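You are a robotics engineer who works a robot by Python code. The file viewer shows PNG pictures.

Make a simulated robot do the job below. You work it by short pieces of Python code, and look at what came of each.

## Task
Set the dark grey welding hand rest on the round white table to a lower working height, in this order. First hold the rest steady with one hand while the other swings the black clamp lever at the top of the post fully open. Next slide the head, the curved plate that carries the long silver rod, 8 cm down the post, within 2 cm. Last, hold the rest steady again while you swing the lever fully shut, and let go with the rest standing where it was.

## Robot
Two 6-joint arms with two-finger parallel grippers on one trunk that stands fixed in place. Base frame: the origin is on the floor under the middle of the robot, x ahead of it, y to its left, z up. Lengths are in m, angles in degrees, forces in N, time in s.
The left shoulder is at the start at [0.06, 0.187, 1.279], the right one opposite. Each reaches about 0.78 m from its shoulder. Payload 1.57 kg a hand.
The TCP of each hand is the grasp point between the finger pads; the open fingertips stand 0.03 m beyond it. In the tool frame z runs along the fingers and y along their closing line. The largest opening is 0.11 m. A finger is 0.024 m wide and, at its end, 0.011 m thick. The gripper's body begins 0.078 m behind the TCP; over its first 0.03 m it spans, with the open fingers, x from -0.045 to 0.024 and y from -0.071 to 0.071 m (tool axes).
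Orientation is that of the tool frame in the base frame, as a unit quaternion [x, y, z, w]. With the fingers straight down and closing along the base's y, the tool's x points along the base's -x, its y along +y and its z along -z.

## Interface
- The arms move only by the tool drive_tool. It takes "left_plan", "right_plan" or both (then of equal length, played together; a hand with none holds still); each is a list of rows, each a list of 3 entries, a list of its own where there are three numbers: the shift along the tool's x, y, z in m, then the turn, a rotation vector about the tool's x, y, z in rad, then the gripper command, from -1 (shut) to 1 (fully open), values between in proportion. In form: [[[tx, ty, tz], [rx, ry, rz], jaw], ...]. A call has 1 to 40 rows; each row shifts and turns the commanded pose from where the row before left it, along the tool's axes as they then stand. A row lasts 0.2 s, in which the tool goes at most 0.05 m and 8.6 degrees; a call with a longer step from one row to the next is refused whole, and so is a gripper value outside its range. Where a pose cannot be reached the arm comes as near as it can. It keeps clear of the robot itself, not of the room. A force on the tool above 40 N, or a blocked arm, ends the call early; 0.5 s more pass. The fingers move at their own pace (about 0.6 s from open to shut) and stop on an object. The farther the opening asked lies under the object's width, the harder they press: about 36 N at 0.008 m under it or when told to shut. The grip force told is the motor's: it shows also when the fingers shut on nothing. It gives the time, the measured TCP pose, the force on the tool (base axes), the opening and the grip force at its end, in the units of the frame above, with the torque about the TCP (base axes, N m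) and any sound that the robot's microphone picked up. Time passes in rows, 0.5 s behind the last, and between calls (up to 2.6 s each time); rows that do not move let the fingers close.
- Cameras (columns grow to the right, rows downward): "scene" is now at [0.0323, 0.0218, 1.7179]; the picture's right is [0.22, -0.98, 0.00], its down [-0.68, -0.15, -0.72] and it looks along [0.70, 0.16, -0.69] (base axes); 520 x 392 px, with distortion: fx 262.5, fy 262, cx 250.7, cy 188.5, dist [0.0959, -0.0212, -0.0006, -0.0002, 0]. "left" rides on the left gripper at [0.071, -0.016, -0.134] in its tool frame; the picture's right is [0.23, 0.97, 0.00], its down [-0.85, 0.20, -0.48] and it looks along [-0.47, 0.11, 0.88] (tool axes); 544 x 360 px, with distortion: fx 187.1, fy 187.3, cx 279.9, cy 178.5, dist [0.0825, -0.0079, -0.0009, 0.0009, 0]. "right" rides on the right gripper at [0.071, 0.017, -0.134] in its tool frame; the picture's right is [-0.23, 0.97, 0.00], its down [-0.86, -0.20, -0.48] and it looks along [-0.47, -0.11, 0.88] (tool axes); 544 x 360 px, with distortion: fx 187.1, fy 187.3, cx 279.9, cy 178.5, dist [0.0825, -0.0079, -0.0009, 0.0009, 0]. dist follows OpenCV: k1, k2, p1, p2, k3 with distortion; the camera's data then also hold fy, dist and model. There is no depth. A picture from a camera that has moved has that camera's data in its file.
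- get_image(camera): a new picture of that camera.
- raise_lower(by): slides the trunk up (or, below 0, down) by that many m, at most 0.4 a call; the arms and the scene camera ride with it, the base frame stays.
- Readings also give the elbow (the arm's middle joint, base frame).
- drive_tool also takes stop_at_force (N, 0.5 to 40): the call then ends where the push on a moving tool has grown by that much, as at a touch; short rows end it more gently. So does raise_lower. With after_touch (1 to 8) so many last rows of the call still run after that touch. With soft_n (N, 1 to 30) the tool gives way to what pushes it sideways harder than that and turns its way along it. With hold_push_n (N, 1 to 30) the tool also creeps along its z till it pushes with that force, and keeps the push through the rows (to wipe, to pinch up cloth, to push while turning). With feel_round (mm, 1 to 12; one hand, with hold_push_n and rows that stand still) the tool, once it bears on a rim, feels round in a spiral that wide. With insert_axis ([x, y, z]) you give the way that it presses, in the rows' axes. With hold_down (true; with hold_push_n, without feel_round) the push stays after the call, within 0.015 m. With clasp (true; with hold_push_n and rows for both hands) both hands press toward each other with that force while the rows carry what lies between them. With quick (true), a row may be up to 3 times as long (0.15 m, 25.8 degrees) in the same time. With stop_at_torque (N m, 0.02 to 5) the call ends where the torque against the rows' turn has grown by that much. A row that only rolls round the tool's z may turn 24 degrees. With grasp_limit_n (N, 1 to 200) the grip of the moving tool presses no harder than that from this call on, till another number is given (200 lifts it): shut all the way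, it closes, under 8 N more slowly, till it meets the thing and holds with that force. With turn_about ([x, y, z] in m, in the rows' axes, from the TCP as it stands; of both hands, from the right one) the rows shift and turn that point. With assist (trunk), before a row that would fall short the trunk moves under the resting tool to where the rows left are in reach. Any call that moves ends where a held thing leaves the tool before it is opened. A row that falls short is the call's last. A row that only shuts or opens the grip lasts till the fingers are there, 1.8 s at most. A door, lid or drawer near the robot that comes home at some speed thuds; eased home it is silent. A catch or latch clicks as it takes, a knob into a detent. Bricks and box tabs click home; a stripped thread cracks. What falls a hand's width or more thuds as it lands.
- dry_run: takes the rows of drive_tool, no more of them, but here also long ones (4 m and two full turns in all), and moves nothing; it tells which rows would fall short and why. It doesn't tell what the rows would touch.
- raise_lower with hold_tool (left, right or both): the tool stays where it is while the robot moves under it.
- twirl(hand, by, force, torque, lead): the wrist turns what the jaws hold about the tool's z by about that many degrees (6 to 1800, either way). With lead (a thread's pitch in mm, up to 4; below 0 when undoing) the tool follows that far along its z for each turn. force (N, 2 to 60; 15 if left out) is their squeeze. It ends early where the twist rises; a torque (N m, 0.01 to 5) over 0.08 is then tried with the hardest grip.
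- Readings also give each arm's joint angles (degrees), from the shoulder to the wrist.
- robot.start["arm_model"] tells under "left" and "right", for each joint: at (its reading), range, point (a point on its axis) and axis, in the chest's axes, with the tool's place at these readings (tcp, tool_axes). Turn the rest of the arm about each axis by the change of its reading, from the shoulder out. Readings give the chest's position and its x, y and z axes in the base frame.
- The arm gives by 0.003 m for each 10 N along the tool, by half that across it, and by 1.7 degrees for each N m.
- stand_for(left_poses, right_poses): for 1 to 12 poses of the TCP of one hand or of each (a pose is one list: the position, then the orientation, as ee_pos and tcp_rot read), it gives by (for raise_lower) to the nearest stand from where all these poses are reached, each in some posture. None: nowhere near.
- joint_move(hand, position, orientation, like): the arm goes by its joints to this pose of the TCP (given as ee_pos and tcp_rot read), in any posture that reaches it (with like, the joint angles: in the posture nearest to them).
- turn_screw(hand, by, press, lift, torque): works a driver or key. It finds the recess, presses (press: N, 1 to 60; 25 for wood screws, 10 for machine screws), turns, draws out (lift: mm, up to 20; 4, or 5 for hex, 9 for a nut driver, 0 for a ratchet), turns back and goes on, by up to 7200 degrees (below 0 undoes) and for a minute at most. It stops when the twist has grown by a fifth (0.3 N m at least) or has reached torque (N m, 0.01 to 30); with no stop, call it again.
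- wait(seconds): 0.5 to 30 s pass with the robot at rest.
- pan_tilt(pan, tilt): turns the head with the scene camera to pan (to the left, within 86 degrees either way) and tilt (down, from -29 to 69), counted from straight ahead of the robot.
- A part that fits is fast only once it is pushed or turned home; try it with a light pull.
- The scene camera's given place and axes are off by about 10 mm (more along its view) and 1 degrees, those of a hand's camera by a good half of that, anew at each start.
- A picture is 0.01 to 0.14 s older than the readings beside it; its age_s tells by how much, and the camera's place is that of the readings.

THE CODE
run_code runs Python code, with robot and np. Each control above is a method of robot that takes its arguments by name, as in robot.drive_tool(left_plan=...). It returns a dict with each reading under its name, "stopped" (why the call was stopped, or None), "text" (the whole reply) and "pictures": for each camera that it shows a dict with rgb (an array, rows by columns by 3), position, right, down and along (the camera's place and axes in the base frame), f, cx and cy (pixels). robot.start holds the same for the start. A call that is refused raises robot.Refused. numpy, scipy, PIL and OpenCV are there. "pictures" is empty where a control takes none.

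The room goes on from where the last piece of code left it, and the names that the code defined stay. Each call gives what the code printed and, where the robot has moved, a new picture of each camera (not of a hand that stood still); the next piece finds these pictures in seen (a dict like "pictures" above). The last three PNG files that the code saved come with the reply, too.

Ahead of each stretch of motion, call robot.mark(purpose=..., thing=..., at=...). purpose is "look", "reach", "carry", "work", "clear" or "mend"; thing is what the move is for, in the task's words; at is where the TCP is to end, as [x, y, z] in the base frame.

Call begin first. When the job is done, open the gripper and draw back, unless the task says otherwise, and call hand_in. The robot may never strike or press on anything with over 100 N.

Request:
begin()

```text
The code runs in /workdir/runs/start0.
clock: 0.0
left_ee_pos: [0.3202, 0.3435, 1.4406]
left_tcp_rot: [0.0, 1.0, 0.0, -0.002]
left_ft_force: [0.8, -0.1, 0.1]
left_moment: [-0.03, 0.0, 0.01]
left_opening: 0.1102
left_grip_force: 0.0
left_joint angles: [30.9, 10.4, 0.0, 56.3, 0.0, 113.3, -31.0]
left_elbow: [0.1328, 0.2306, 1.5511]
right_ee_pos: [0.4036, -0.0506, 1.3733]
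right_tcp_rot: [-0.001, 1.0, 0.0, -0.001]
right_ft_force: [0.2, -1.6, 0.6]
right_moment: [0.02, -0.01, 0.03]
right_opening: 0.11
right_grip_force: 0.1
right_joint angles: [-21.7, 19.8, 0.0, 59.3, 0.0, 100.9, 21.6]
right_elbow: [0.1779, -0.1398, 1.5363]
trunk travel left (down, up): [-0.807, 0.183]
chest position: [0.0009, 0.0005, 1.2777]
chest axes: [[1.0, 0.0, -0.0008], [0.0, 1.0, -0.0008], [0.0008, 0.0008, 1.0]]
head pan, tilt: [12.7, 43.8]
at 0 s; pictures: scene, right, left
```

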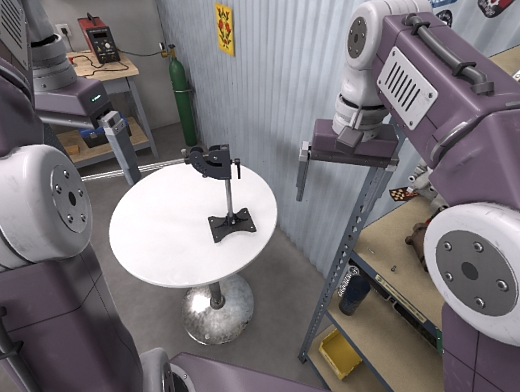

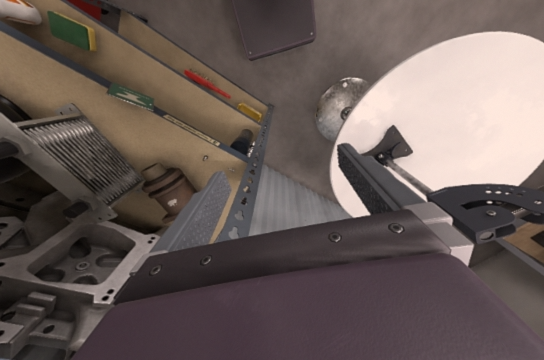

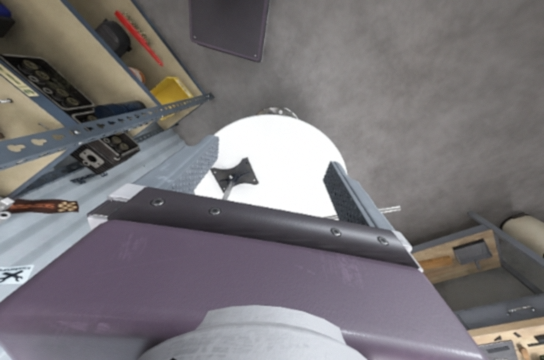

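```python
import cv2, json
from PIL import Image
print(robot.start.keys())
print(robot.start['arm_model'])
P=robot.start['pictures']
for k,v in P.items():
    print(k,{a:b for a,b in v.items() if a!='rgb'})
def crop(p,box,s,name):
    im=Image.fromarray(p['rgb']).crop(box)
    im=im.resize((im.width*s,im.height*s),Image.BICUBIC); im.save(name)
crop(P['scene'],(150,120,290,260),7,'a.png')
crop(P['right'],(340,100,544,260),5,'b.png')
crop(P['left'],(190,100,420,240),5,'c.png')
```

```text
dict_keys(['stopped', 'text', 'clock', 'left_ee_pos', 'left_tcp_rot', 'left_ft_force', 'left_moment', 'left_opening', 'left_grip_force', 'left_joint angles', 'left_elbow', 'right_ee_pos', 'right_tcp_rot', 'right_ft_force', 'right_moment', 'right_opening', 'right_grip_force', 'right_joint angles', 'right_elbow', 'trunk travel left (down, up)', 'chest position', 'chest axes', 'head pan, tilt', 'pictures', 'arm_model'])
{'left': {'at': [30.94, 10.42, 0.0, 56.29, -0.04, 113.29, -30.98], 'range': [[-129.0, 129.0], [-18.0, 155.0], [0.0, 0.0], [2.0, 147.0], [-164.0, 164.0], [-55.0, 115.0], [-172.0, 172.0]], 'point': [[0.059, 0.1865, -0.0995], [0.059, 0.1864, 0.0005], [0.0722, 0.1943, 0.0848], [0.1312, 0.2297, 0.2755], [0.1832, 0.2608, 0.3381], [0.3178, 0.3414, 0.4058], [0.3178, 0.3415, 0.3358]], 'axis': [[-0.0008, -0.0008, 1.0], [-0.5141, 0.8577, 0.0002], [0.0, 0.0, 0.0], [-0.5141, 0.8577, 0.0002], [-0.7875, -0.4719, -0.3963], [-0.5143, 0.8576, 0.0008], [-0.0004, -0.0012, 1.0]], 'slides': [False, False, False, False, False, False, False], 'tcp': [0.3179, 0.3417, 0.1628], 'tool_axes': [[-1.0, 0.0004, -0.0004], [0.0004, 1.0, 0.0012], [0.0004, 0.0012, -1.0]]}, 'right': {'at': [-21.65, 19.78, 0.0, 59.28, 0.0, 100.95, 21.65], 'range': [[-129.0, 129.0], [-18.0, 155.0], [0.0, 0.0], [2.0, 147.0], [-164.0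, 164.0], [-55.0, 115.0], [-172.0, 172.0]], 'point': [[0.059, -0.1883, -0.0998], [0.059, -0.1883, 0.0002], [0.0858, -0.1777, 0.0809], [0.1778, -0.1413, 0.2579], [0.2453, -0.1145, 0.306], [0.4012, -0.0526, 0.3386], [0.4012, -0.0526, 0.2686]], 'axis': [[0.0008, 0.0008, -1.0], [-0.369, 0.9294, 0.0004], [0.0, 0.0, 0.0], [-0.369, 0.9294, 0.0004], [0.9124, 0.3622, 0.1909], [-0.369, 0.9294, 0.0004], [0.0008, 0.0007, -1.0]], 'slides': [False, False, False, False, False, False, False], 'tcp': [0.4014, -0.0524, 0.0956], 'tool_axes': [[-1.0, -0.0001, -0.0008], [-0.0001, 1.0, 0.0007], [0.0008, 0.0007, -1.0]]}}
scene {'position': array([0.0323, 0.0218, 1.7179]), 'right': array([ 2.207e-01, -9.754e-01,  6.000e-04]), 'down': array([-0.6757, -0.1533, -0.721 ]), 'along': array([ 0.7034,  0.1587, -0.6929]), 'f': 262.5, 'cx': 250.7, 'cy': 188.5, 'fy': 262.0, 'dist': array([ 0.0959, -0.0212, -0.0006, -0.0002,  0.    ]), 'model': 'radial', 'age_s': 0.021}
right {'position': array([ 0.3318, -0.0321,  1.5071]), 'right': array([ 0.226 ,  0.9741, -0.0016]), 'down': array([ 0.8559, -0.1978,  0.4779]), 'along': array([ 0.4652, -0.1093, -0.8784]), 'f': 187.1, 'cx': 279.9, 'cy': 178.5, 'fy': 187.3, 'dist': array([ 0.0825, -0.0079, -0.0009,  0.0009,  0.    ]), 'model': 'radial', 'age_s': 0.02}
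left {'position': array([0.2494, 0.3286, 1.5736]), 'right': array([-2.249e-01,  9.743e-01, -1.000e-04]), 'down': array([0.8562, 0.1977, 0.4773]), 'along': array([ 0.4651,  0.1072, -0.8787]), 'f': 187.1, 'cx': 279.9, 'cy': 178.5, 'fy': 187.3, 'dist': array([ 0.0825, -0.0079, -0.0009,  0.0009,  0.    ]), 'model': 'radial', 'age_s': 0.039}
at 0 s; pictures: a.png, b.png, c.png
```

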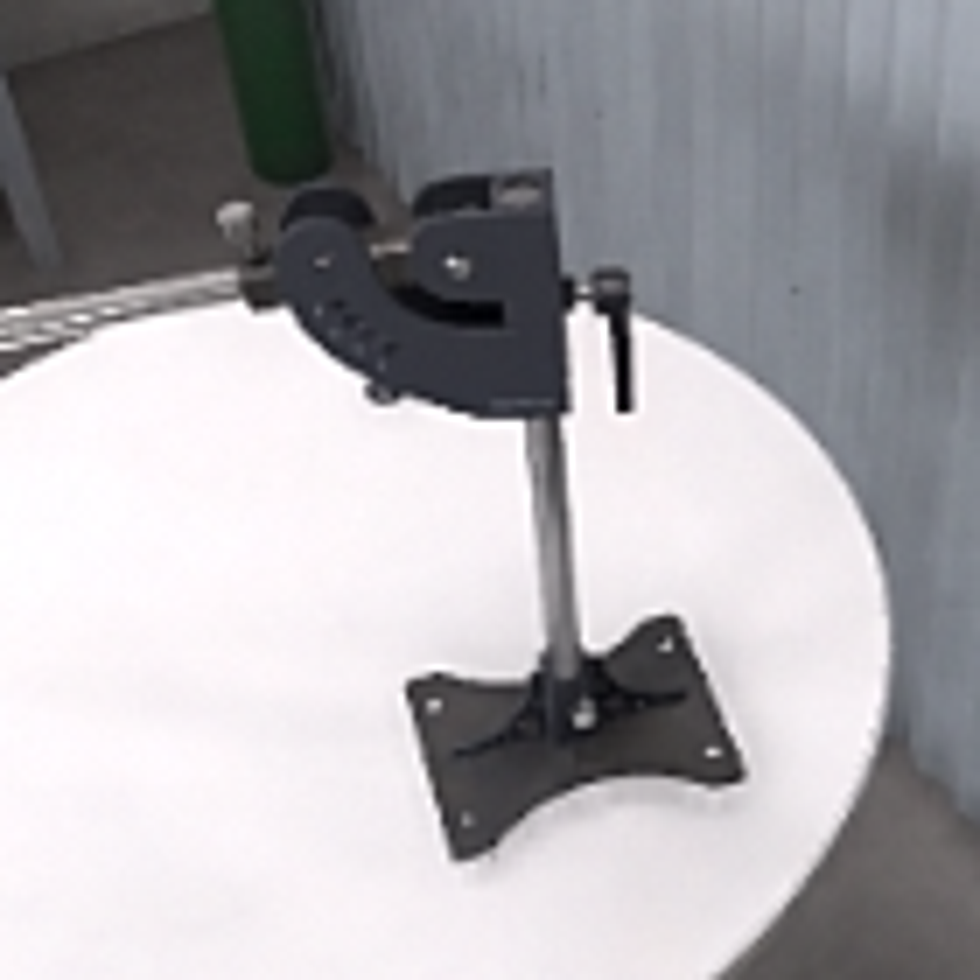

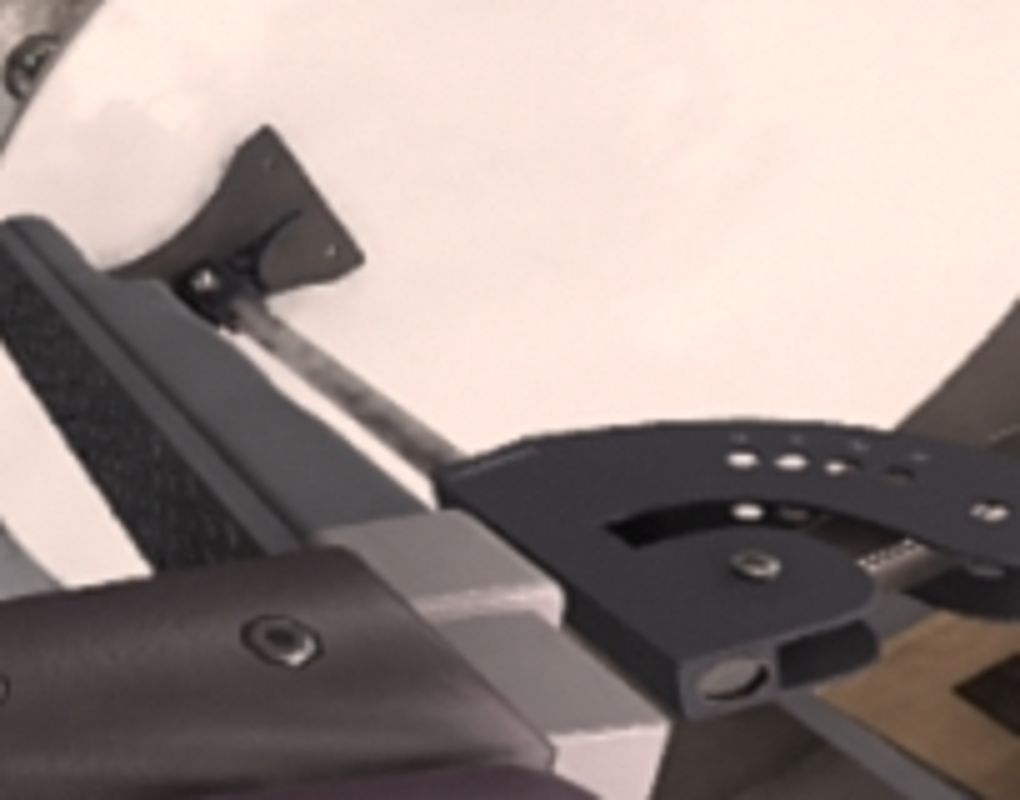

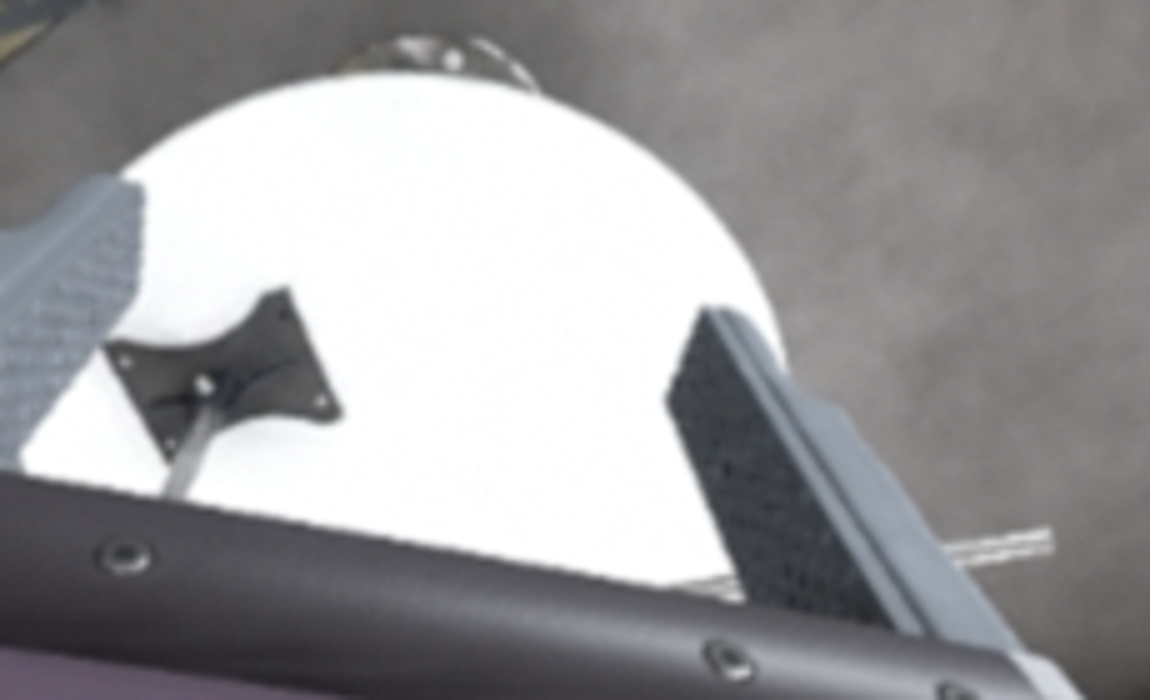

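```python
from scipy.spatial.transform import Rotation as Rot
np.set_printoptions(precision=4,suppress=True)
def Kof(p): return np.array([[p['f'],0,p['cx']],[0,p.get('fy',p['f']),p['cy']],[0,0,1.]])
def ray(p,uv):
    x=cv2.undistortPoints(np.array([[uv]],float),Kof(p),np.array(p['dist']))[0,0]
    d=p['right']*x[0]+p['down']*x[1]+p['along']
    return np.array(p['position']),d/np.linalg.norm(d)
def tri(*rs):
    A=np.zeros((3,3));b=np.zeros(3)
    for o,d in rs:
        M=np.eye(3)-np.outer(d,d);A+=M;b+=M@o
    X=np.linalg.solve(A,b)
    return X,[round(float(np.linalg.norm(np.cross(X-o,d))),4) for o,d in rs]
def proj(p,X):
    X=np.atleast_2d(X)-p['position']
    c=np.stack([X@p['right'],X@p['down'],X@p['along']],1)
    return cv2.projectPoints(c,np.zeros(3),np.zeros(3),Kof(p),np.array(p['dist']))[0][:,0]
def cuv(box,s,u,v): return (box[0]+(u+.5)/s-.5,box[1]+(v+.5)/s-.5)
S=lambda u,v: ray(P['scene'],cuv((150,120),7,u,v))
Rr=lambda u,v: ray(P['right'],cuv((340,100),5,u,v))
L=lambda u,v: ray(P['left'],cuv((190,100),5,u,v))
print('far-left',tri(S(434,705),Rr(331,250),L(321,402)))
print('near-left',tri(S(467,820),Rr(268,161),L(283,313)))
print('near-right',tri(S(713,751),L(125,361)))
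print('far-right',tri(S(665,645),L(171,443)))
print('base screw',tri(S(584,714),L(204,383),Rr(204,280)))
print('top',tri(S(518,193),Rr(732,678)))
print('pivot',tri(S(456,265),Rr(756,566)))
print('hole',tri(S(323,261),Rr(988,512)))
print('bottom corner',tri(S(567,411),Rr(436,470)))
print('top corner',tri(S(553,211),Rr(678,660)))
print('slot corner',tri(S(503,326),Rr(607,523)))
Image.fromarray(P['scene']['rgb']).resize((1560,1176),Image.BICUBIC).save('a.png')
```

```text
far-left (array([0.628 , 0.3089, 0.9237]), [0.0038, 0.0024, 0.0041])
near-left (array([0.5597, 0.2683, 0.9227]), [0.0033, 0.0025, 0.0047])
near-right (array([0.6248, 0.1553, 0.928 ]), [0.0054, 0.0054])
far-right (array([0.6875, 0.1968, 0.9334]), [0.0054, 0.0054])
base screw (array([0.6162, 0.2209, 0.9524]), [0.0043, 0.0052, 0.0016])
top (array([0.645 , 0.2427, 1.262 ]), [0.0038, 0.0038])
pivot (array([0.6218, 0.2647, 1.2378]), [0.0035, 0.0035])
hole (array([0.6091, 0.3192, 1.2399]), [0.0034, 0.0034])
bottom corner (array([0.6234, 0.2196, 1.1619]), [0.0037, 0.0037])
top corner (array([0.6302, 0.2227, 1.2656]), [0.0043, 0.0043])
slot corner (array([0.6234, 0.2467, 1.2065]), [0.0034, 0.0034])
at 0 s; pictures: a.png
```

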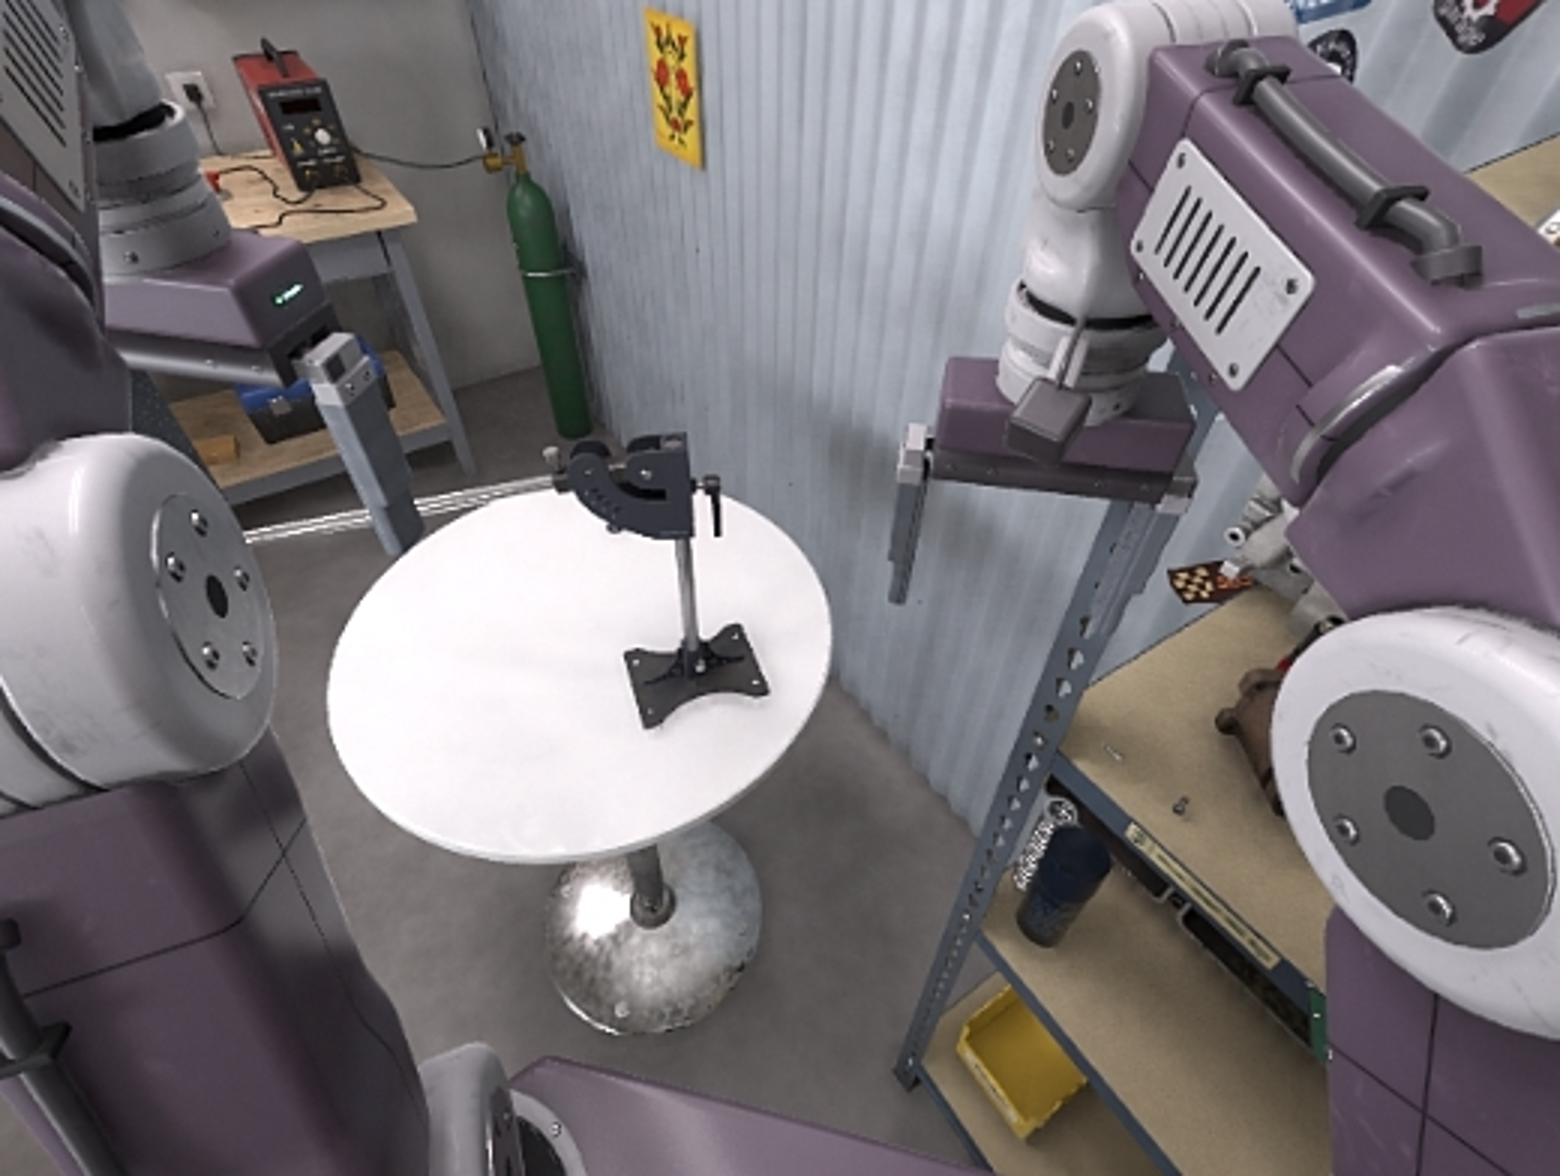

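```python
def onz(r,z): o,d=r; return o+d*(z-o[2])/d[2]
S3=lambda u,v: ray(P['scene'],cuv((0,0),3,u,v))
print('rod',onz(S3(553,483),1.235),onz(S3(247,537),1.235),onz(L(1052,541),1.235),onz(L(700,588),1.235))
print('wall',onz(S3(600,440),0),onz(S3(850,700),0),onz(S3(975,835),0))
print('shelf foot',onz(S3(905,1080),0), tri(S3(905,1080),ray(P['right'],(271,107)),ray(P['left'],(212,96))))
for uv in [(329,690),(540,862),(831,640),(700,492),(420,560),(750,790)]: print('table',onz(S3(*uv),0.92))
def avg(cam,n=8):
    ps=[robot.get_image(camera=cam) for _ in range(n)]
    ps=[q['pictures'][cam] if 'pictures' in q else q for q in ps]
    p=dict(ps[-1]); p['rgb']=np.mean([q['rgb'].astype(float) for q in ps],0).round().astype(np.uint8); return p
s0=avg('scene'); r0=avg('right'); l0=avg('left')
def crop(p,box,s,name,g=1.0):
    a=(255*(p['rgb']/255.)**g).astype(np.uint8)
    im=Image.fromarray(a).crop(box)
    im=im.resize((im.width*s,im.height*s),Image.LANCZOS); im.save(name)
crop(s0,(175,135,255,195),14,'a.png',0.6)
crop(r0,(410,165,544,255),9,'b.png',0.6)
```

```text
rod [0.595  0.3512 1.235 ] [0.4597 0.5792 1.235 ] [0.4406 0.6402 1.235 ] [0.5014 0.5038 1.235 ]
wall [2.3184 1.127  0.    ] [1.3313 0.0496 0.    ] [ 1.0199 -0.2779  0.    ]
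shelf foot [ 0.5092 -0.1572  0.    ] (array([ 0.521, -0.156, -0.049]), [0.0064, 0.0072, 0.0064])
table [0.513  0.6639 0.92  ]
table [0.3611 0.3222 0.92  ]
table [0.7273 0.0722 0.92  ]
table [0.9934 0.3269 0.92  ]
table [0.7485 0.6787 0.92  ]
table [0.4878 0.1279 0.92  ]
at 0 s; pictures: a.png, b.png
```

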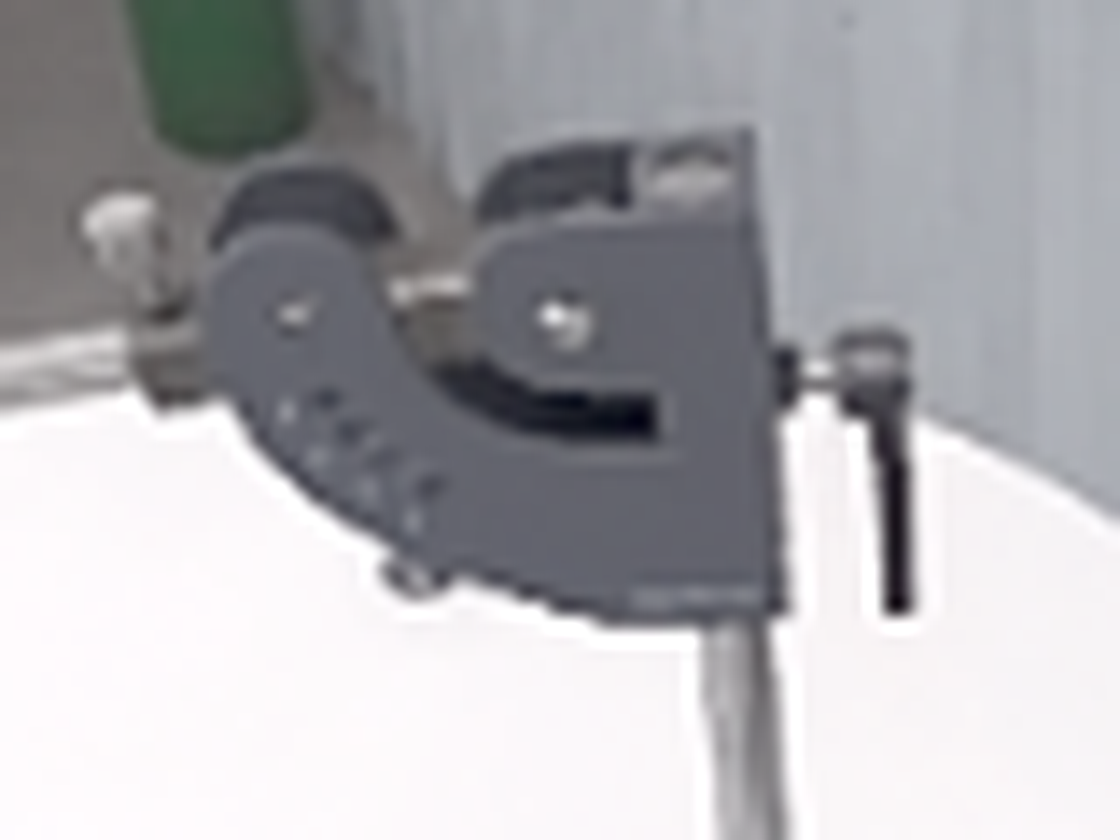

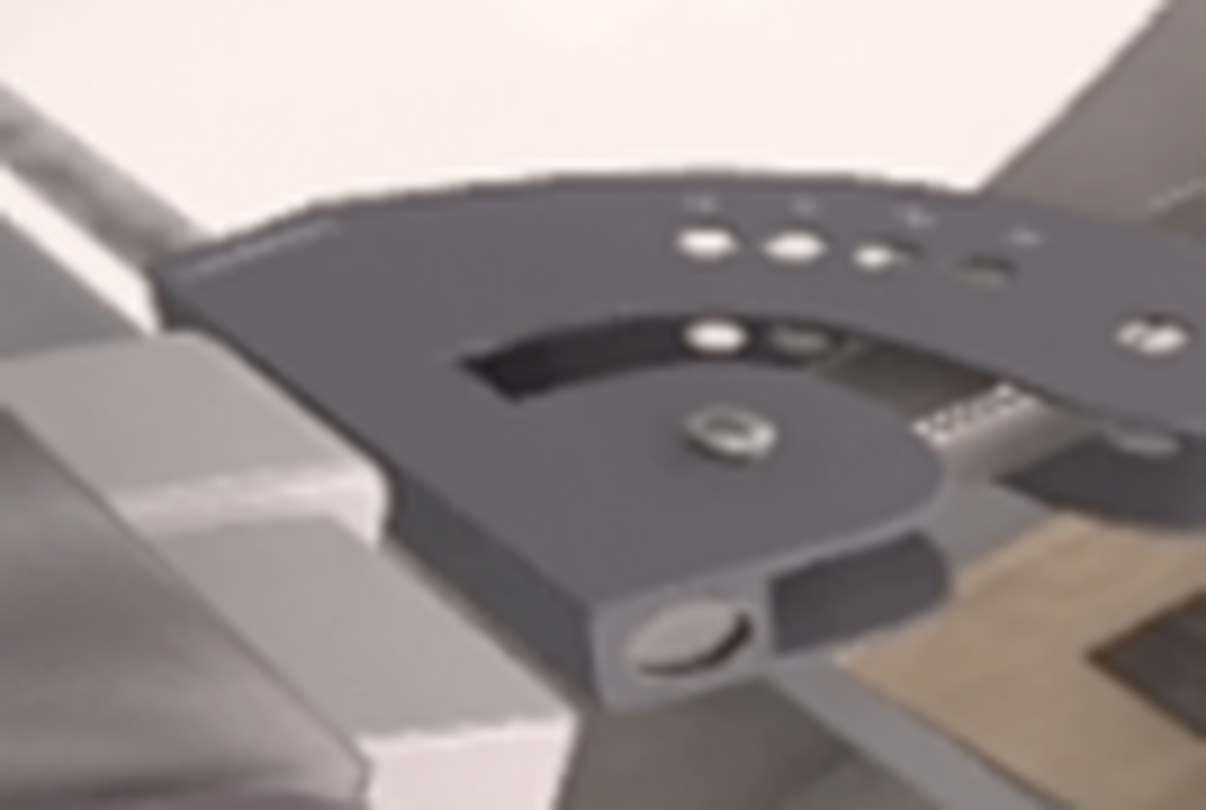

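```python
from scipy.optimize import least_squares
from scipy.spatial.transform import Slerp
AM=robot.start['arm_model']; IDX=[0,1,3,4,5,6]
CH=np.array(robot.start['chest position']); CA=np.array(robot.start['chest axes']).T
def fk(h,q,dz=0,full=False):
    m=AM[h]; R=np.eye(3); t=np.zeros(3); pts=[]
    for k,i in enumerate(IDX):
        a=np.array(m['axis'][i]); a/=np.linalg.norm(a); p=np.array(m['point'][i])
        pts.append(CA@(R@p+t)+CH+[0,0,dz])
        Ri=Rot.from_rotvec(a*np.radians(q[k]-m['at'][i])).as_matrix()
        t=R@(p-Ri@p)+t; R=R@Ri
    X=CA@(R@np.array(m['tcp'])+t)+CH+[0,0,dz]; Rt=CA@R@np.array(m['tool_axes']).T
    return (X,Rt,pts) if full else (X,Rt)
def ik(h,X,R,q0,dz=0):
    rg=np.array(AM[h]['range'])[IDX]
    def f(q):
        x,r=fk(h,q,dz); return np.r_[(x-X)*100,Rot.from_matrix(r.T@R).as_rotvec()*20,(q-q0)*1e-4]
    s=least_squares(f,np.clip(q0,rg[:,0]+.1,rg[:,1]-.1),bounds=(rg[:,0],rg[:,1]))
    return s.x,np.linalg.norm(s.fun[:6])
def ori(az,tilt,roll=0):
    a,t=np.radians([az,tilt]); z=np.array([np.cos(a)*np.cos(t),np.sin(a)*np.cos(t),-np.sin(t)]); y=np.array([-np.sin(a),np.cos(a),0])
    return np.stack([np.cross(y,z),y,z],1)@Rot.from_euler('z',roll,degrees=True).as_matrix()
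qL=np.array(robot.start['left_joint angles'])[IDX]; qR=np.array(robot.start['right_joint angles'])[IDX]
print(fk('left',qL)[0],fk('right',qR)[0])
post=np.array([0.632,0.235])
def onvert(r,xy):
    o,d=r; s=((xy-o[:2])@d[:2])/(d[:2]@d[:2]); return o+s*d
print('collar top',onvert(S(565,668),post))
def onplane(r,p,n): o,d=r; return o+d*((p-o)@n)/(d@n)
n0=np.array([np.cos(np.radians(28)),np.sin(np.radians(28)),0]); p0=np.r_[0.64,0.24,1]
S14=lambda u,v: ray(s0,cuv((175,135),14,u,v))
for nm,uv in dict(top=(690,168),hub=(875,372),tip=(898,612),knob=(415,575)).items(): print(nm,onplane(S14(*uv),p0,n0))
for dz in [0,-0.1,-0.15,-0.2]:
    print('dz',dz)
    for az,t in [(-35,15),(-25,15),(-35,22)]:
        q,e=ik('left',np.r_[post,1.0],ori(az,t),np.array([25,70,60,90,60,-100.]),dz)
        q2,e2=ik('left',np.r_[post,1.0],ori(az,t),np.array([25,70,60,-90,60,100.]),dz)
        print(' L',az,t,q.round(),round(e,2),q2.round(),round(e2,2))
    for z in [1.17,1.09]:
      for az,t in [(32,0),(32,15),(32,30),(55,10)]:
        q,e=ik('right',np.array([0.66,0.2,z]),ori(az,t),np.array([-30,70,40,0,-20,0.]),dz)
        print(' R',z,az,t,q.round(),round(e,2))
```

```text
[0.319 0.342 1.44 ] [ 0.4024 -0.0515  1.3728]
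collar top [0.6322 0.2344 0.9745]
top [0.6402 0.2397 1.2725]
hub [0.6577 0.2067 1.2113]
tip [0.6591 0.2041 1.139 ]
knob [0.6076 0.301  1.1755]
dz 0
 L -35 15 [  26.   83.   72.  111.   64. -157.] 0.0 [ 23.  78.  76. -70. -55.  26.] 2.92
 L -25 15 [  22.   80.   84.  128.   65. -167.] 0.0 [  -5.   74.   98. -164.   64.  167.] 12.4
 L -35 22 [  25.   78.   76.  108.   57. -153.] 0.0 [ 24.  77.  76. -72. -55.  27.] 0.66
 R 1.17 32 0 [-33.  71.  68.   2. -49.  -1.] 0.0
 R 1.17 32 15 [-33.  63.  68.   3. -27.  -2.] 0.0
 R 1.17 32 30 [-33.  62.  57. -41.   2.  41.] 0.0
 R 1.17 55 10 [-23.  71.  56. -55. -40.  41.] 0.0
 R 1.09 32 0 [-33.  86.  55.   2. -51.  -1.] 0.0
 R 1.09 32 15 [-33.  76.  62.   2. -32.  -2.] 0.0
 R 1.09 32 30 [-33.  72.  54.   9.  -7.  -9.] 0.0
 R 1.09 55 10 [-23.  85.  45. -53. -42.  38.] 0.0
dz -0.1
 L -35 15 [  26.   65.   87.  109.   63. -152.] 0.0 [ 24.  61.  89. -71. -55.  30.] 2.34
 L -25 15 [  22.   61.   98.  126.   62. -163.] 0.0 [  -4.   53.  110. -164.   51.  164.] 12.17
 L -35 22 [  25.   61.   87.  104.   56. -147.] 0.0 [ 24.  61.  88. -76. -55.  33.] 0.17
 R 1.17 32 0 [-33.  57.  73.   2. -40.  -2.] 0.0
 R 1.17 32 15 [-33.  52.  68.   5. -15.  -4.] 0.0
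 R 1.17 32 30 [-33.  54.  49.  -4.  17.   4.] 0.0
 R 1.17 55 10 [-23.  59.  58. -67. -35.  56.] 0.0
 R 1.09 32 0 [-33.  68.  69.   2. -48.  -1.] 0.0
 R 1.09 32 15 [-33.  61.  69.   3. -25.  -2.] 0.0
 R 1.09 32 30 [-33.  60.  56. -16.   4.  16.] 0.0
 R 1.09 55 10 [-23.  68.  58. -57. -39.  44.] 0.0
dz -0.15
 L -35 15 [  26.   57.   90.  107.   62. -148.] 0.0 [  -2.   40.  107. -164.   26.  153.] 14.83
 L -25 15 [  22.   53.  101.  124.   59. -158.] 0.0 [  -3.   43.  111. -164.   41.  161.] 11.92
 L -35 22 [  25.   53.   90.  101.   54. -141.] 0.0 [ 25.  53.  90. -79. -54.  39.] 0.0
 R 1.17 32 0 [-33.  51.  72.   2. -34.  -2.] 0.0
 R 1.17 32 15 [-33.  48.  64.  10.  -7. -10.] 0.0
 R 1.17 32 30 [-33.  54.  38.  -2.  28.   3.] 0.0
 R 1.17 55 10 [-23.  55.  55. -78. -33.  69.] 0.0
 R 1.09 32 0 [-33.  61.  72.   2. -43.  -1.] 0.0
 R 1.09 32 15 [-33.  55.  69.   4. -19.  -3.] 0.0
 R 1.09 32 30 [-33.  56.  53.  -5.  11.   6.] 0.0
 R 1.09 55 10 [-23.  62.  59. -62. -37.  51.] 0.0
dz -0.2
 L -35 15 [  26.   49.   92.  104.   60. -141.] 0.0 [ 24.  47.  94. -76. -55.  40.] 1.44
 L -25 15 [  22.   45.  103.  120.   55. -151.] 0.0 [ 22.  45. 103. -60. -55.  29.] 0.06
 L -35 22 [  25.   46.   90.   96.   54. -133.] 0.0 [ 25.  46.  90. -84. -54.  47.] 0.0
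 R 1.17 32 0 [-33.  47.  69.   3. -26.  -3.] 0.0
 R 1.17 32 15 [-33.  46.  57. -26.   3.  26.] 0.0
 R 1.17 32 30 [-33.  61.  14.  -1.  44.   2.] 0.45
 R 1.17 55 10 [-23.  53.  47. -92. -32.  87.] 0.0
 R 1.09 32 0 [-33.  55.  73.   2. -38.  -2.] 0.0
 R 1.09 32 15 [-33.  50.  67.   6. -12.  -6.] 0.0
 R 1.09 32 30 [-33.  54.  45.  -3.  21.   3.] 0.0
 R 1.09 55 10 [-23.  57.  57. -71. -34.  61.] 0.0
at 0 s; pictures: none, as the robot has not moved
```

```python
last=dict(robot.start)
def pose(h): return np.array(last[h+'_ee_pos']),Rot.from_quat(last[h+'_tcp_rot']).as_matrix()
def jq(h): return np.array(last[h+'_joint angles'])[IDX]
jaw=lambda w: float(np.clip(w/0.055-1,-1,1))
def rows(h,path,jaws,start=None):
    X,R=start or pose(h); out=[]
    if np.isscalar(jaws): jaws=[jaws]*len(path)
    for (x,r),j in zip(path,jaws):
        out.append([(R.T@(x-X)).tolist(),Rot.from_matrix(R.T@r).as_rotvec().tolist(),float(j)]); X,R=x,r
    return out
def box(x,y,z,st=0.008):
    g=[np.linspace(a,b,max(2,int(abs(b-a)/st)+1)) for a,b in (x,y,z)]
    return np.stack(np.meshgrid(*g),-1).reshape(-1,3)
def gcloud(h,w):
    s=-1 if h=='left' else 1
    c=box((-.04,.04),(-.04,.04),(-.28,-.14),.01); c=c[np.hypot(c[:,0],c[:,1])<.0425]
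    return np.vstack([box((-.012,.012),(w/2,w/2+.014),(-.078,.03),.005),box((-.012,.012),(-w/2-.014,-w/2),(-.078,.03),.005),box((-.045,.028),(-.071,.071),(-.14,-.078)),c,box((.05,.092),(s*.016-.02,s*.016+.02),(-.165,-.125))])
def hc(h,p,w): return gcloud(h,w)@p[1].T+p[0]
from scipy.spatial import cKDTree
u0=np.array([-n0[1],n0[0],0]); B0=np.stack([n0,u0,[0,0,1]],1)
def obst(d=0):
    return np.vstack([box((-.009,.009),(-.009,.009),(.92,1.27)),box((-.016,.016),(-.016,.07),(1.16-d,1.27-d)),box((-.016,.016),(.07,.12),(1.19-d,1.27-d)),box((-.008,.008),(.1,.46),(1.225-d,1.245-d)),box((-.006,.006),(-.047,-.03),(1.14-d,1.22-d)),box((-.055,.055),(-.08,.08),(.92,.93))])@B0.T+[.635,.237,0]
T0=cKDTree(obst())
RL=ori(-32,17); GL=np.r_[post,1.003]; preL=GL-RL[:,2]*0.095
qL1,e=ik('left',preL,RL,np.array([30,80,80,110,64,-150.])); print(qL1,e)
preR=np.array([0.575,0.10,1.195]); azR=np.degrees(np.arctan2(preR[1]+0.1878,preR[0]-0.06))
qR1,e=ik('right',preR,ori(azR,8),np.array([-30,60,80,0,-40,0.])); print(qR1,e)
N=26
ss=np.linspace(0,1,N+1)[1:]; ss=0.5*ss+0.5*(3*ss**2-2*ss**3)
def jpath(h,q0,q1,ss,end):
    X0,R0=pose(h); x0,r0=fk(h,q0); out=[]
    for s in ss:
        x,r=fk(h,q0+(q1-q0)*s); out.append((x+(X0-x0)*(1-s),r))
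    return out
pl=jpath('left',qL,qL1,ss,None); pr=jpath('right',qR,qR1,ss,None)
rl=rows('left',pl,[jaw(.11-.05*s) for s in ss]); rr=rows('right',pr,[jaw(.11-.07*s) for s in ss])
for a,b,c,d in zip(pl,pr,rl,rr):
    A=hc('left',a,.08);Bc=hc('right',b,.08)
    print(a[0].round(3),b[0].round(3),np.round([T0.query(A)[0].min(),T0.query(Bc)[0].min(),A[:,2].min(),np.linalg.norm(c[0]),np.degrees(np.linalg.norm(c[1])),np.linalg.norm(d[0]),np.degrees(np.linalg.norm(d[1]))],3))
print(robot.dry_run(left_plan=rl,right_plan=rr)['text'])
```

```text
[  36.3657   71.0566   95.9745  107.3651   68.6438 -167.0697] 1.5374942728571553e-06
[-29.1775  44.0071 111.9843  -0.023  -55.       0.0136] 1.1447757895383115
[0.329 0.339 1.431] [ 0.414 -0.045  1.365] [0.233 0.296 1.398 0.014 4.488 0.014 1.907]
[0.34  0.334 1.419] [ 0.426 -0.039  1.356] [0.217 0.281 1.384 0.017 5.133 0.017 2.146]
[0.352 0.327 1.406] [ 0.44  -0.032  1.345] [0.2   0.265 1.368 0.019 5.758 0.019 2.462]
[0.364 0.319 1.392] [ 0.454 -0.024  1.334] [0.183 0.247 1.35  0.02  6.263 0.02  2.749]
[0.377 0.31  1.377] [ 0.47  -0.015  1.322] [0.167 0.229 1.332 0.022 6.647 0.021 3.007]
[0.39  0.3   1.361] [ 0.485 -0.006  1.309] [0.146 0.21  1.314 0.022 6.912 0.022 3.236]
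[0.404 0.29  1.346] [0.501 0.003 1.297] [0.127 0.192 1.297 0.023 7.062 0.022 3.436]
[0.418 0.279 1.331] [0.516 0.013 1.284] [0.113 0.175 1.28  0.023 7.106 0.022 3.607]
[0.431 0.268 1.317] [0.53  0.022 1.272] [0.101 0.159 1.265 0.023 7.053 0.021 3.749]
[0.445 0.258 1.303] [0.544 0.032 1.26 ] [0.09  0.141 1.252 0.022 6.914 0.02  3.861]
[0.459 0.249 1.29 ] [0.557 0.041 1.249] [0.073 0.125 1.24  0.021 6.703 0.019 3.945]
[0.473 0.242 1.276] [0.568 0.05  1.238] [0.053 0.11  1.23  0.021 6.435 0.018 3.999]
[0.487 0.236 1.263] [0.577 0.058 1.229] [0.035 0.097 1.219 0.02  6.128 0.016 4.024]
[0.501 0.233 1.249] [0.585 0.066 1.221] [0.021 0.086 1.209 0.02  5.798 0.014 4.02 ]
[0.514 0.232 1.234] [0.591 0.073 1.214] [0.009 0.077 1.198 0.02  5.46  0.012 3.987]
[0.526 0.233 1.218] [0.596 0.08  1.208] [0.002 0.07  1.174 0.02  5.127 0.01  3.926]
[0.537 0.235 1.201] [0.598 0.085 1.203] [0.001 0.064 1.149 0.02  4.811 0.008 3.836]
[0.546 0.24  1.183] [0.6  0.09 1.2 ] [0.002 0.061 1.125 0.021 4.517 0.006 3.717]
[0.554 0.245 1.163] [0.6   0.093 1.197] [0.002 0.059 1.102 0.022 4.244 0.005 3.571]
[0.559 0.251 1.143] [0.598 0.096 1.195] [0.007 0.059 1.08  0.022 3.988 0.004 3.396]
[0.562 0.258 1.122] [0.596 0.099 1.195] [0.018 0.06  1.059 0.022 3.739 0.003 3.194]
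[0.564 0.264 1.101] [0.593 0.1   1.195] [0.033 0.062 1.039 0.022 3.486 0.003 2.964]
[0.563 0.27  1.081] [0.589 0.101 1.195] [0.041 0.063 1.021 0.021 3.217 0.004 2.706]
[0.561 0.275 1.062] [0.585 0.102 1.196] [0.048 0.065 1.005 0.02  2.918 0.004 2.421]
[0.558 0.28  1.045] [0.582 0.102 1.197] [0.055 0.068 0.991 0.018 2.581 0.004 2.108]
[0.555 0.283 1.031] [0.578 0.102 1.198] [0.061 0.071 0.979 0.015 2.198 0.004 1.768]
every row is in reach
at 0 s; pictures: scene
```

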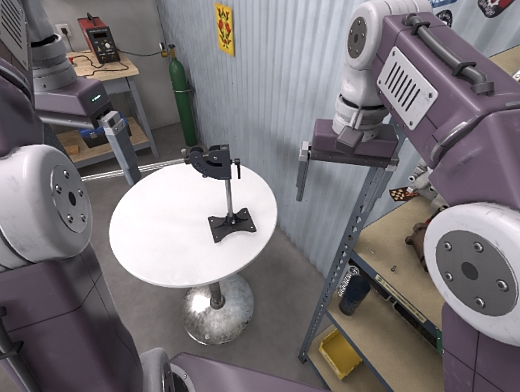

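```python
DZ=-0.13
def bez(pts,s):
    pts=[np.array(p,float) for p in pts]
    while len(pts)>1: pts=[a+(b-a)*s for a,b in zip(pts[:-1],pts[1:])]
    return pts[0]
def slerp(R0,R1,s): return R0@Rot.from_rotvec(Rot.from_matrix(R0.T@R1).as_rotvec()*s).as_matrix()
def ease(N):
    s=np.linspace(0,1,N+1)[1:]; return 0.5*s+0.5*(3*s**2-2*s**3)
def plan_in(off):
    XL,RL0=pose('left'); XR,RR0=pose('right'); XL=XL+[0,0,off]; XR=XR+[0,0,off]
    pl=[];pr=[]
    for s in ss:
        pl.append((bez([XL,[0.43,0.33,1.10],preL],s),ori(-32*min(1,s*1.3),90-73*s)))
        x=bez([XR,preR],s); az=np.degrees(np.arctan2(x[1]+0.1872,x[0]-0.06))
        pr.append((x,ori(az,90-85*s,21.65*(1-s))))
    return pl,pr,(XL,RL0),(XR,RR0)
ss=ease(20)
pl,pr,sl,sr=plan_in(DZ)
rl=rows('left',pl,1,sl); rr=rows('right',pr,1,sr)
a_,b_=qL,qR
for a,b,c,d in zip(pl,pr,rl,rr):
    A=hc('left',a,.08);Bc=hc('right',b,.08)
    a_,e1=ik('left',*a,a_,DZ); b_,e2=ik('right',*b,b_,DZ)
    print(a_.round(),b_.round(),np.round([e1,e2,T0.query(A)[0].min(),T0.query(Bc)[0].min(),A[:,2].min(),np.linalg.norm(c[0]),np.degrees(np.linalg.norm(c[1])),np.degrees(np.linalg.norm(d[1]))],3))
```

```text
[ 31.   9.  62.   1. 108. -32.] [-22.  19.  61.   0.  98.  21.] [0.    0.    0.179 0.267 1.268 0.014 2.607 2.685]
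[ 31.   6.  68.   3. 101. -33.] [-22.  17.  64.  -0.  93.  20.] [0.    0.    0.169 0.264 1.253 0.016 2.972 3.224]
[ 32.   4.  75.   5.  94. -36.] [-23.  16.  67.  -0.  88.  19.] [0.    0.    0.159 0.26  1.236 0.019 3.476 3.763]
[ 32.   3.  82.   7.  87. -39.] [-23.  14.  71.  -0.  82.  18.] [0.    0.    0.148 0.256 1.218 0.021 3.917 4.231]
[ 33.   1.  89.  10.  79. -43.] [-24.  12.  75.  -0.  75.  17.] [0.    0.    0.137 0.251 1.199 0.022 4.295 4.628]
[ 34.   1.  95.  14.  71. -48.] [-24.  10.  80.  -0.  68.  16.] [0.    0.    0.128 0.238 1.179 0.023 4.61  4.955]
[ 35.   1. 101.  19.  64. -54.] [-25.   9.  84.  -0.  60.  15.] [0.    0.    0.114 0.224 1.159 0.024 4.862 5.213]
[ 36.   2. 106.  25.  57. -63.] [-25.   7.  89.  -0.  51.  14.] [0.    0.    0.102 0.21  1.14  0.024 5.051 5.401]
[ 37.   4. 110.  34.  52. -73.] [-26.   6.  94.  -0.  42.  12.] [0.    0.    0.092 0.196 1.122 0.024 5.177 5.522]
[ 38.   7. 113.  43.  48. -85.] [-26.   6.  98.  -0.  33.  11.] [0.    0.    0.083 0.182 1.104 0.023 5.24  5.575]
[ 39.  11. 115.  53.  46. -98.] [-27.   6. 102.  -0.  23.  10.] [0.    0.    0.076 0.169 1.088 0.023 5.24  5.562]
[  39.   16.  116.   63.   47. -110.] [-27.   7. 106.  -0.  14.   8.] [0.    0.    0.074 0.155 1.073 0.022 5.177 5.483]
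[  40.   21.  115.   71.   49. -121.] [-28.   9. 109.  -1.   4.   8.] [0.    0.    0.074 0.142 1.06  0.021 5.051 5.338]
[  40.   26.  114.   78.   52. -130.] [-28.  11. 111.   1.  -5.   5.] [0.    0.    0.076 0.13  1.049 0.019 4.862 5.129]
[  40.   31.  113.   83.   54. -136.] [-28.  13. 113.   0. -14.   4.] [0.    0.    0.079 0.118 1.039 0.018 4.163 4.854]
[  39.   35.  112.   89.   57. -142.] [-28.  16. 114.   0. -22.   3.] [0.    0.    0.086 0.107 1.03  0.016 3.732 4.516]
[  38.   39.  111.   94.   59. -147.] [-29.  19. 114.   0. -29.   2.] [0.    0.    0.082 0.097 1.016 0.015 3.404 4.113]
[  38.   42.  110.   98.   61. -150.] [-29.  22. 114.   0. -36.   1.] [0.    0.    0.074 0.088 1.001 0.013 3.02  3.646]
[  37.   45.  109.  100.   64. -153.] [-29.  25. 113.   0. -41.   1.] [0.    0.    0.067 0.081 0.989 0.011 2.582 3.114]
[  36.   48.  107.  102.   66. -155.] [-29.  27. 113.   0. -45.  -0.] [0.    0.    0.061 0.075 0.979 0.009 2.09  2.518]
at 0 s; pictures: none, as the robot has not moved
```

```python
def show(r):
    print('stopped:',r['stopped'])
    print(r['text'])
def upd(r):
    last.update({k:v for k,v in r.items()}); return r
robot.mark(purpose='reach',thing='post of the welding hand rest (left hand) and its clamp lever (right hand)',at=preL.tolist())
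r=upd(robot.raise_lower(by=DZ)); print(r['stopped'],r['chest position'])
pl,pr,sl,sr=plan_in(0)
rl=rows('left',pl,[jaw(.11-.055*s) for s in ss]); rr=rows('right',pr,[jaw(.11-.075*s) for s in ss])
t=robot.dry_run(left_plan=rl,right_plan=rr)['text']; print(t)
if 'every row' in t:
    r=upd(robot.drive_tool(left_plan=rl,right_plan=rr)); show(r)
```

```text
None [0.0014, 0.0015, 1.1489]
every row is in reach
stopped: None
clock: 7.5
left_ee_pos: [0.5544, 0.2808, 1.0323]
left_tcp_rot: [0.221, 0.772, -0.161, 0.574]
left_ft_force: [-0.4, -0.5, -0.6]
left_moment: [0.01, 0.01, 0.0]
left_opening: 0.055
left_grip_force: 0.0
left_joint angles: [36.1, 46.9, 0.0, 108.9, 103.3, 65.7, -155.8]
left_elbow: [0.2496, 0.3219, 1.3201]
right_ee_pos: [0.5732, 0.0987, 1.1965]
right_tcp_rot: [-0.185, 0.714, 0.169, 0.654]
right_ft_force: [-0.1, 0.6, -0.3]
right_moment: [0.01, 0.0, 0.02]
right_opening: 0.0341
right_grip_force: 0.1
right_joint angles: [-29.1, 26.5, 0.0, 113.6, 0.2, -45.2, -0.1]
right_elbow: [0.1936, -0.1096, 1.3894]
left joints allow a turn about the tool's z of: [10.0, -320.0]
right joints allow a turn about the tool's z of: [170.0, -170.0]
trunk travel left (down, up): [-0.677, 0.313]
chest position: [0.0018, 0.0018, 1.1489]
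chest axes: [[1.0, 0.0, -0.0013], [0.0, 1.0, -0.001], [0.0013, 0.001, 1.0]]
head pan, tilt: [12.7, 43.8]
at 8 s; pictures: scene, right, left
```

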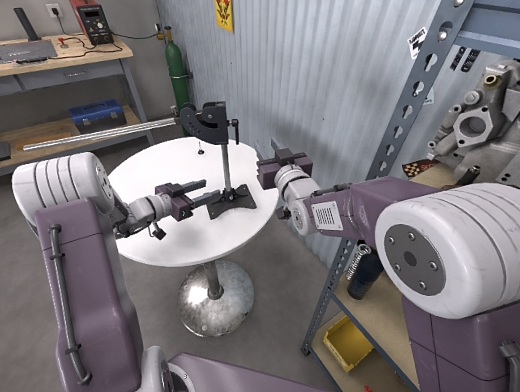

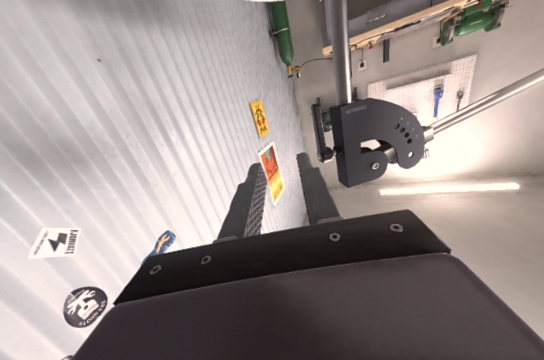

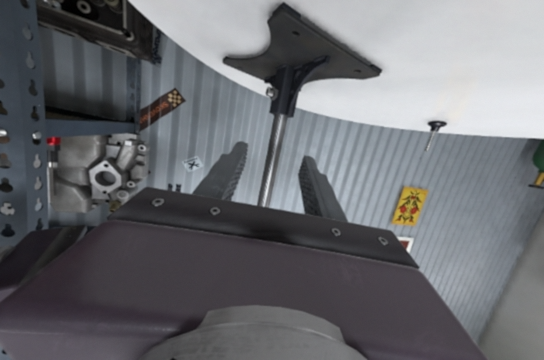

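```python
s1=avg('scene'); r1=avg('right'); l1=avg('left')
crop(r1,(300,80,440,195),9,'a.png',0.6)
crop(s1,(170,90,270,225),9,'b.png',0.6)
crop(l1,(210,0,400,215),5,'c.png',0.6)
print(tri(S14(415,575),ray(s1,(201,153)),ray(l1,(437,123))))
```

```text
(array([0.874 , 0.4234, 0.9205]), [0.0079, 0.0044, 0.0121])
at 8 s; pictures: a.png, b.png, c.png
```

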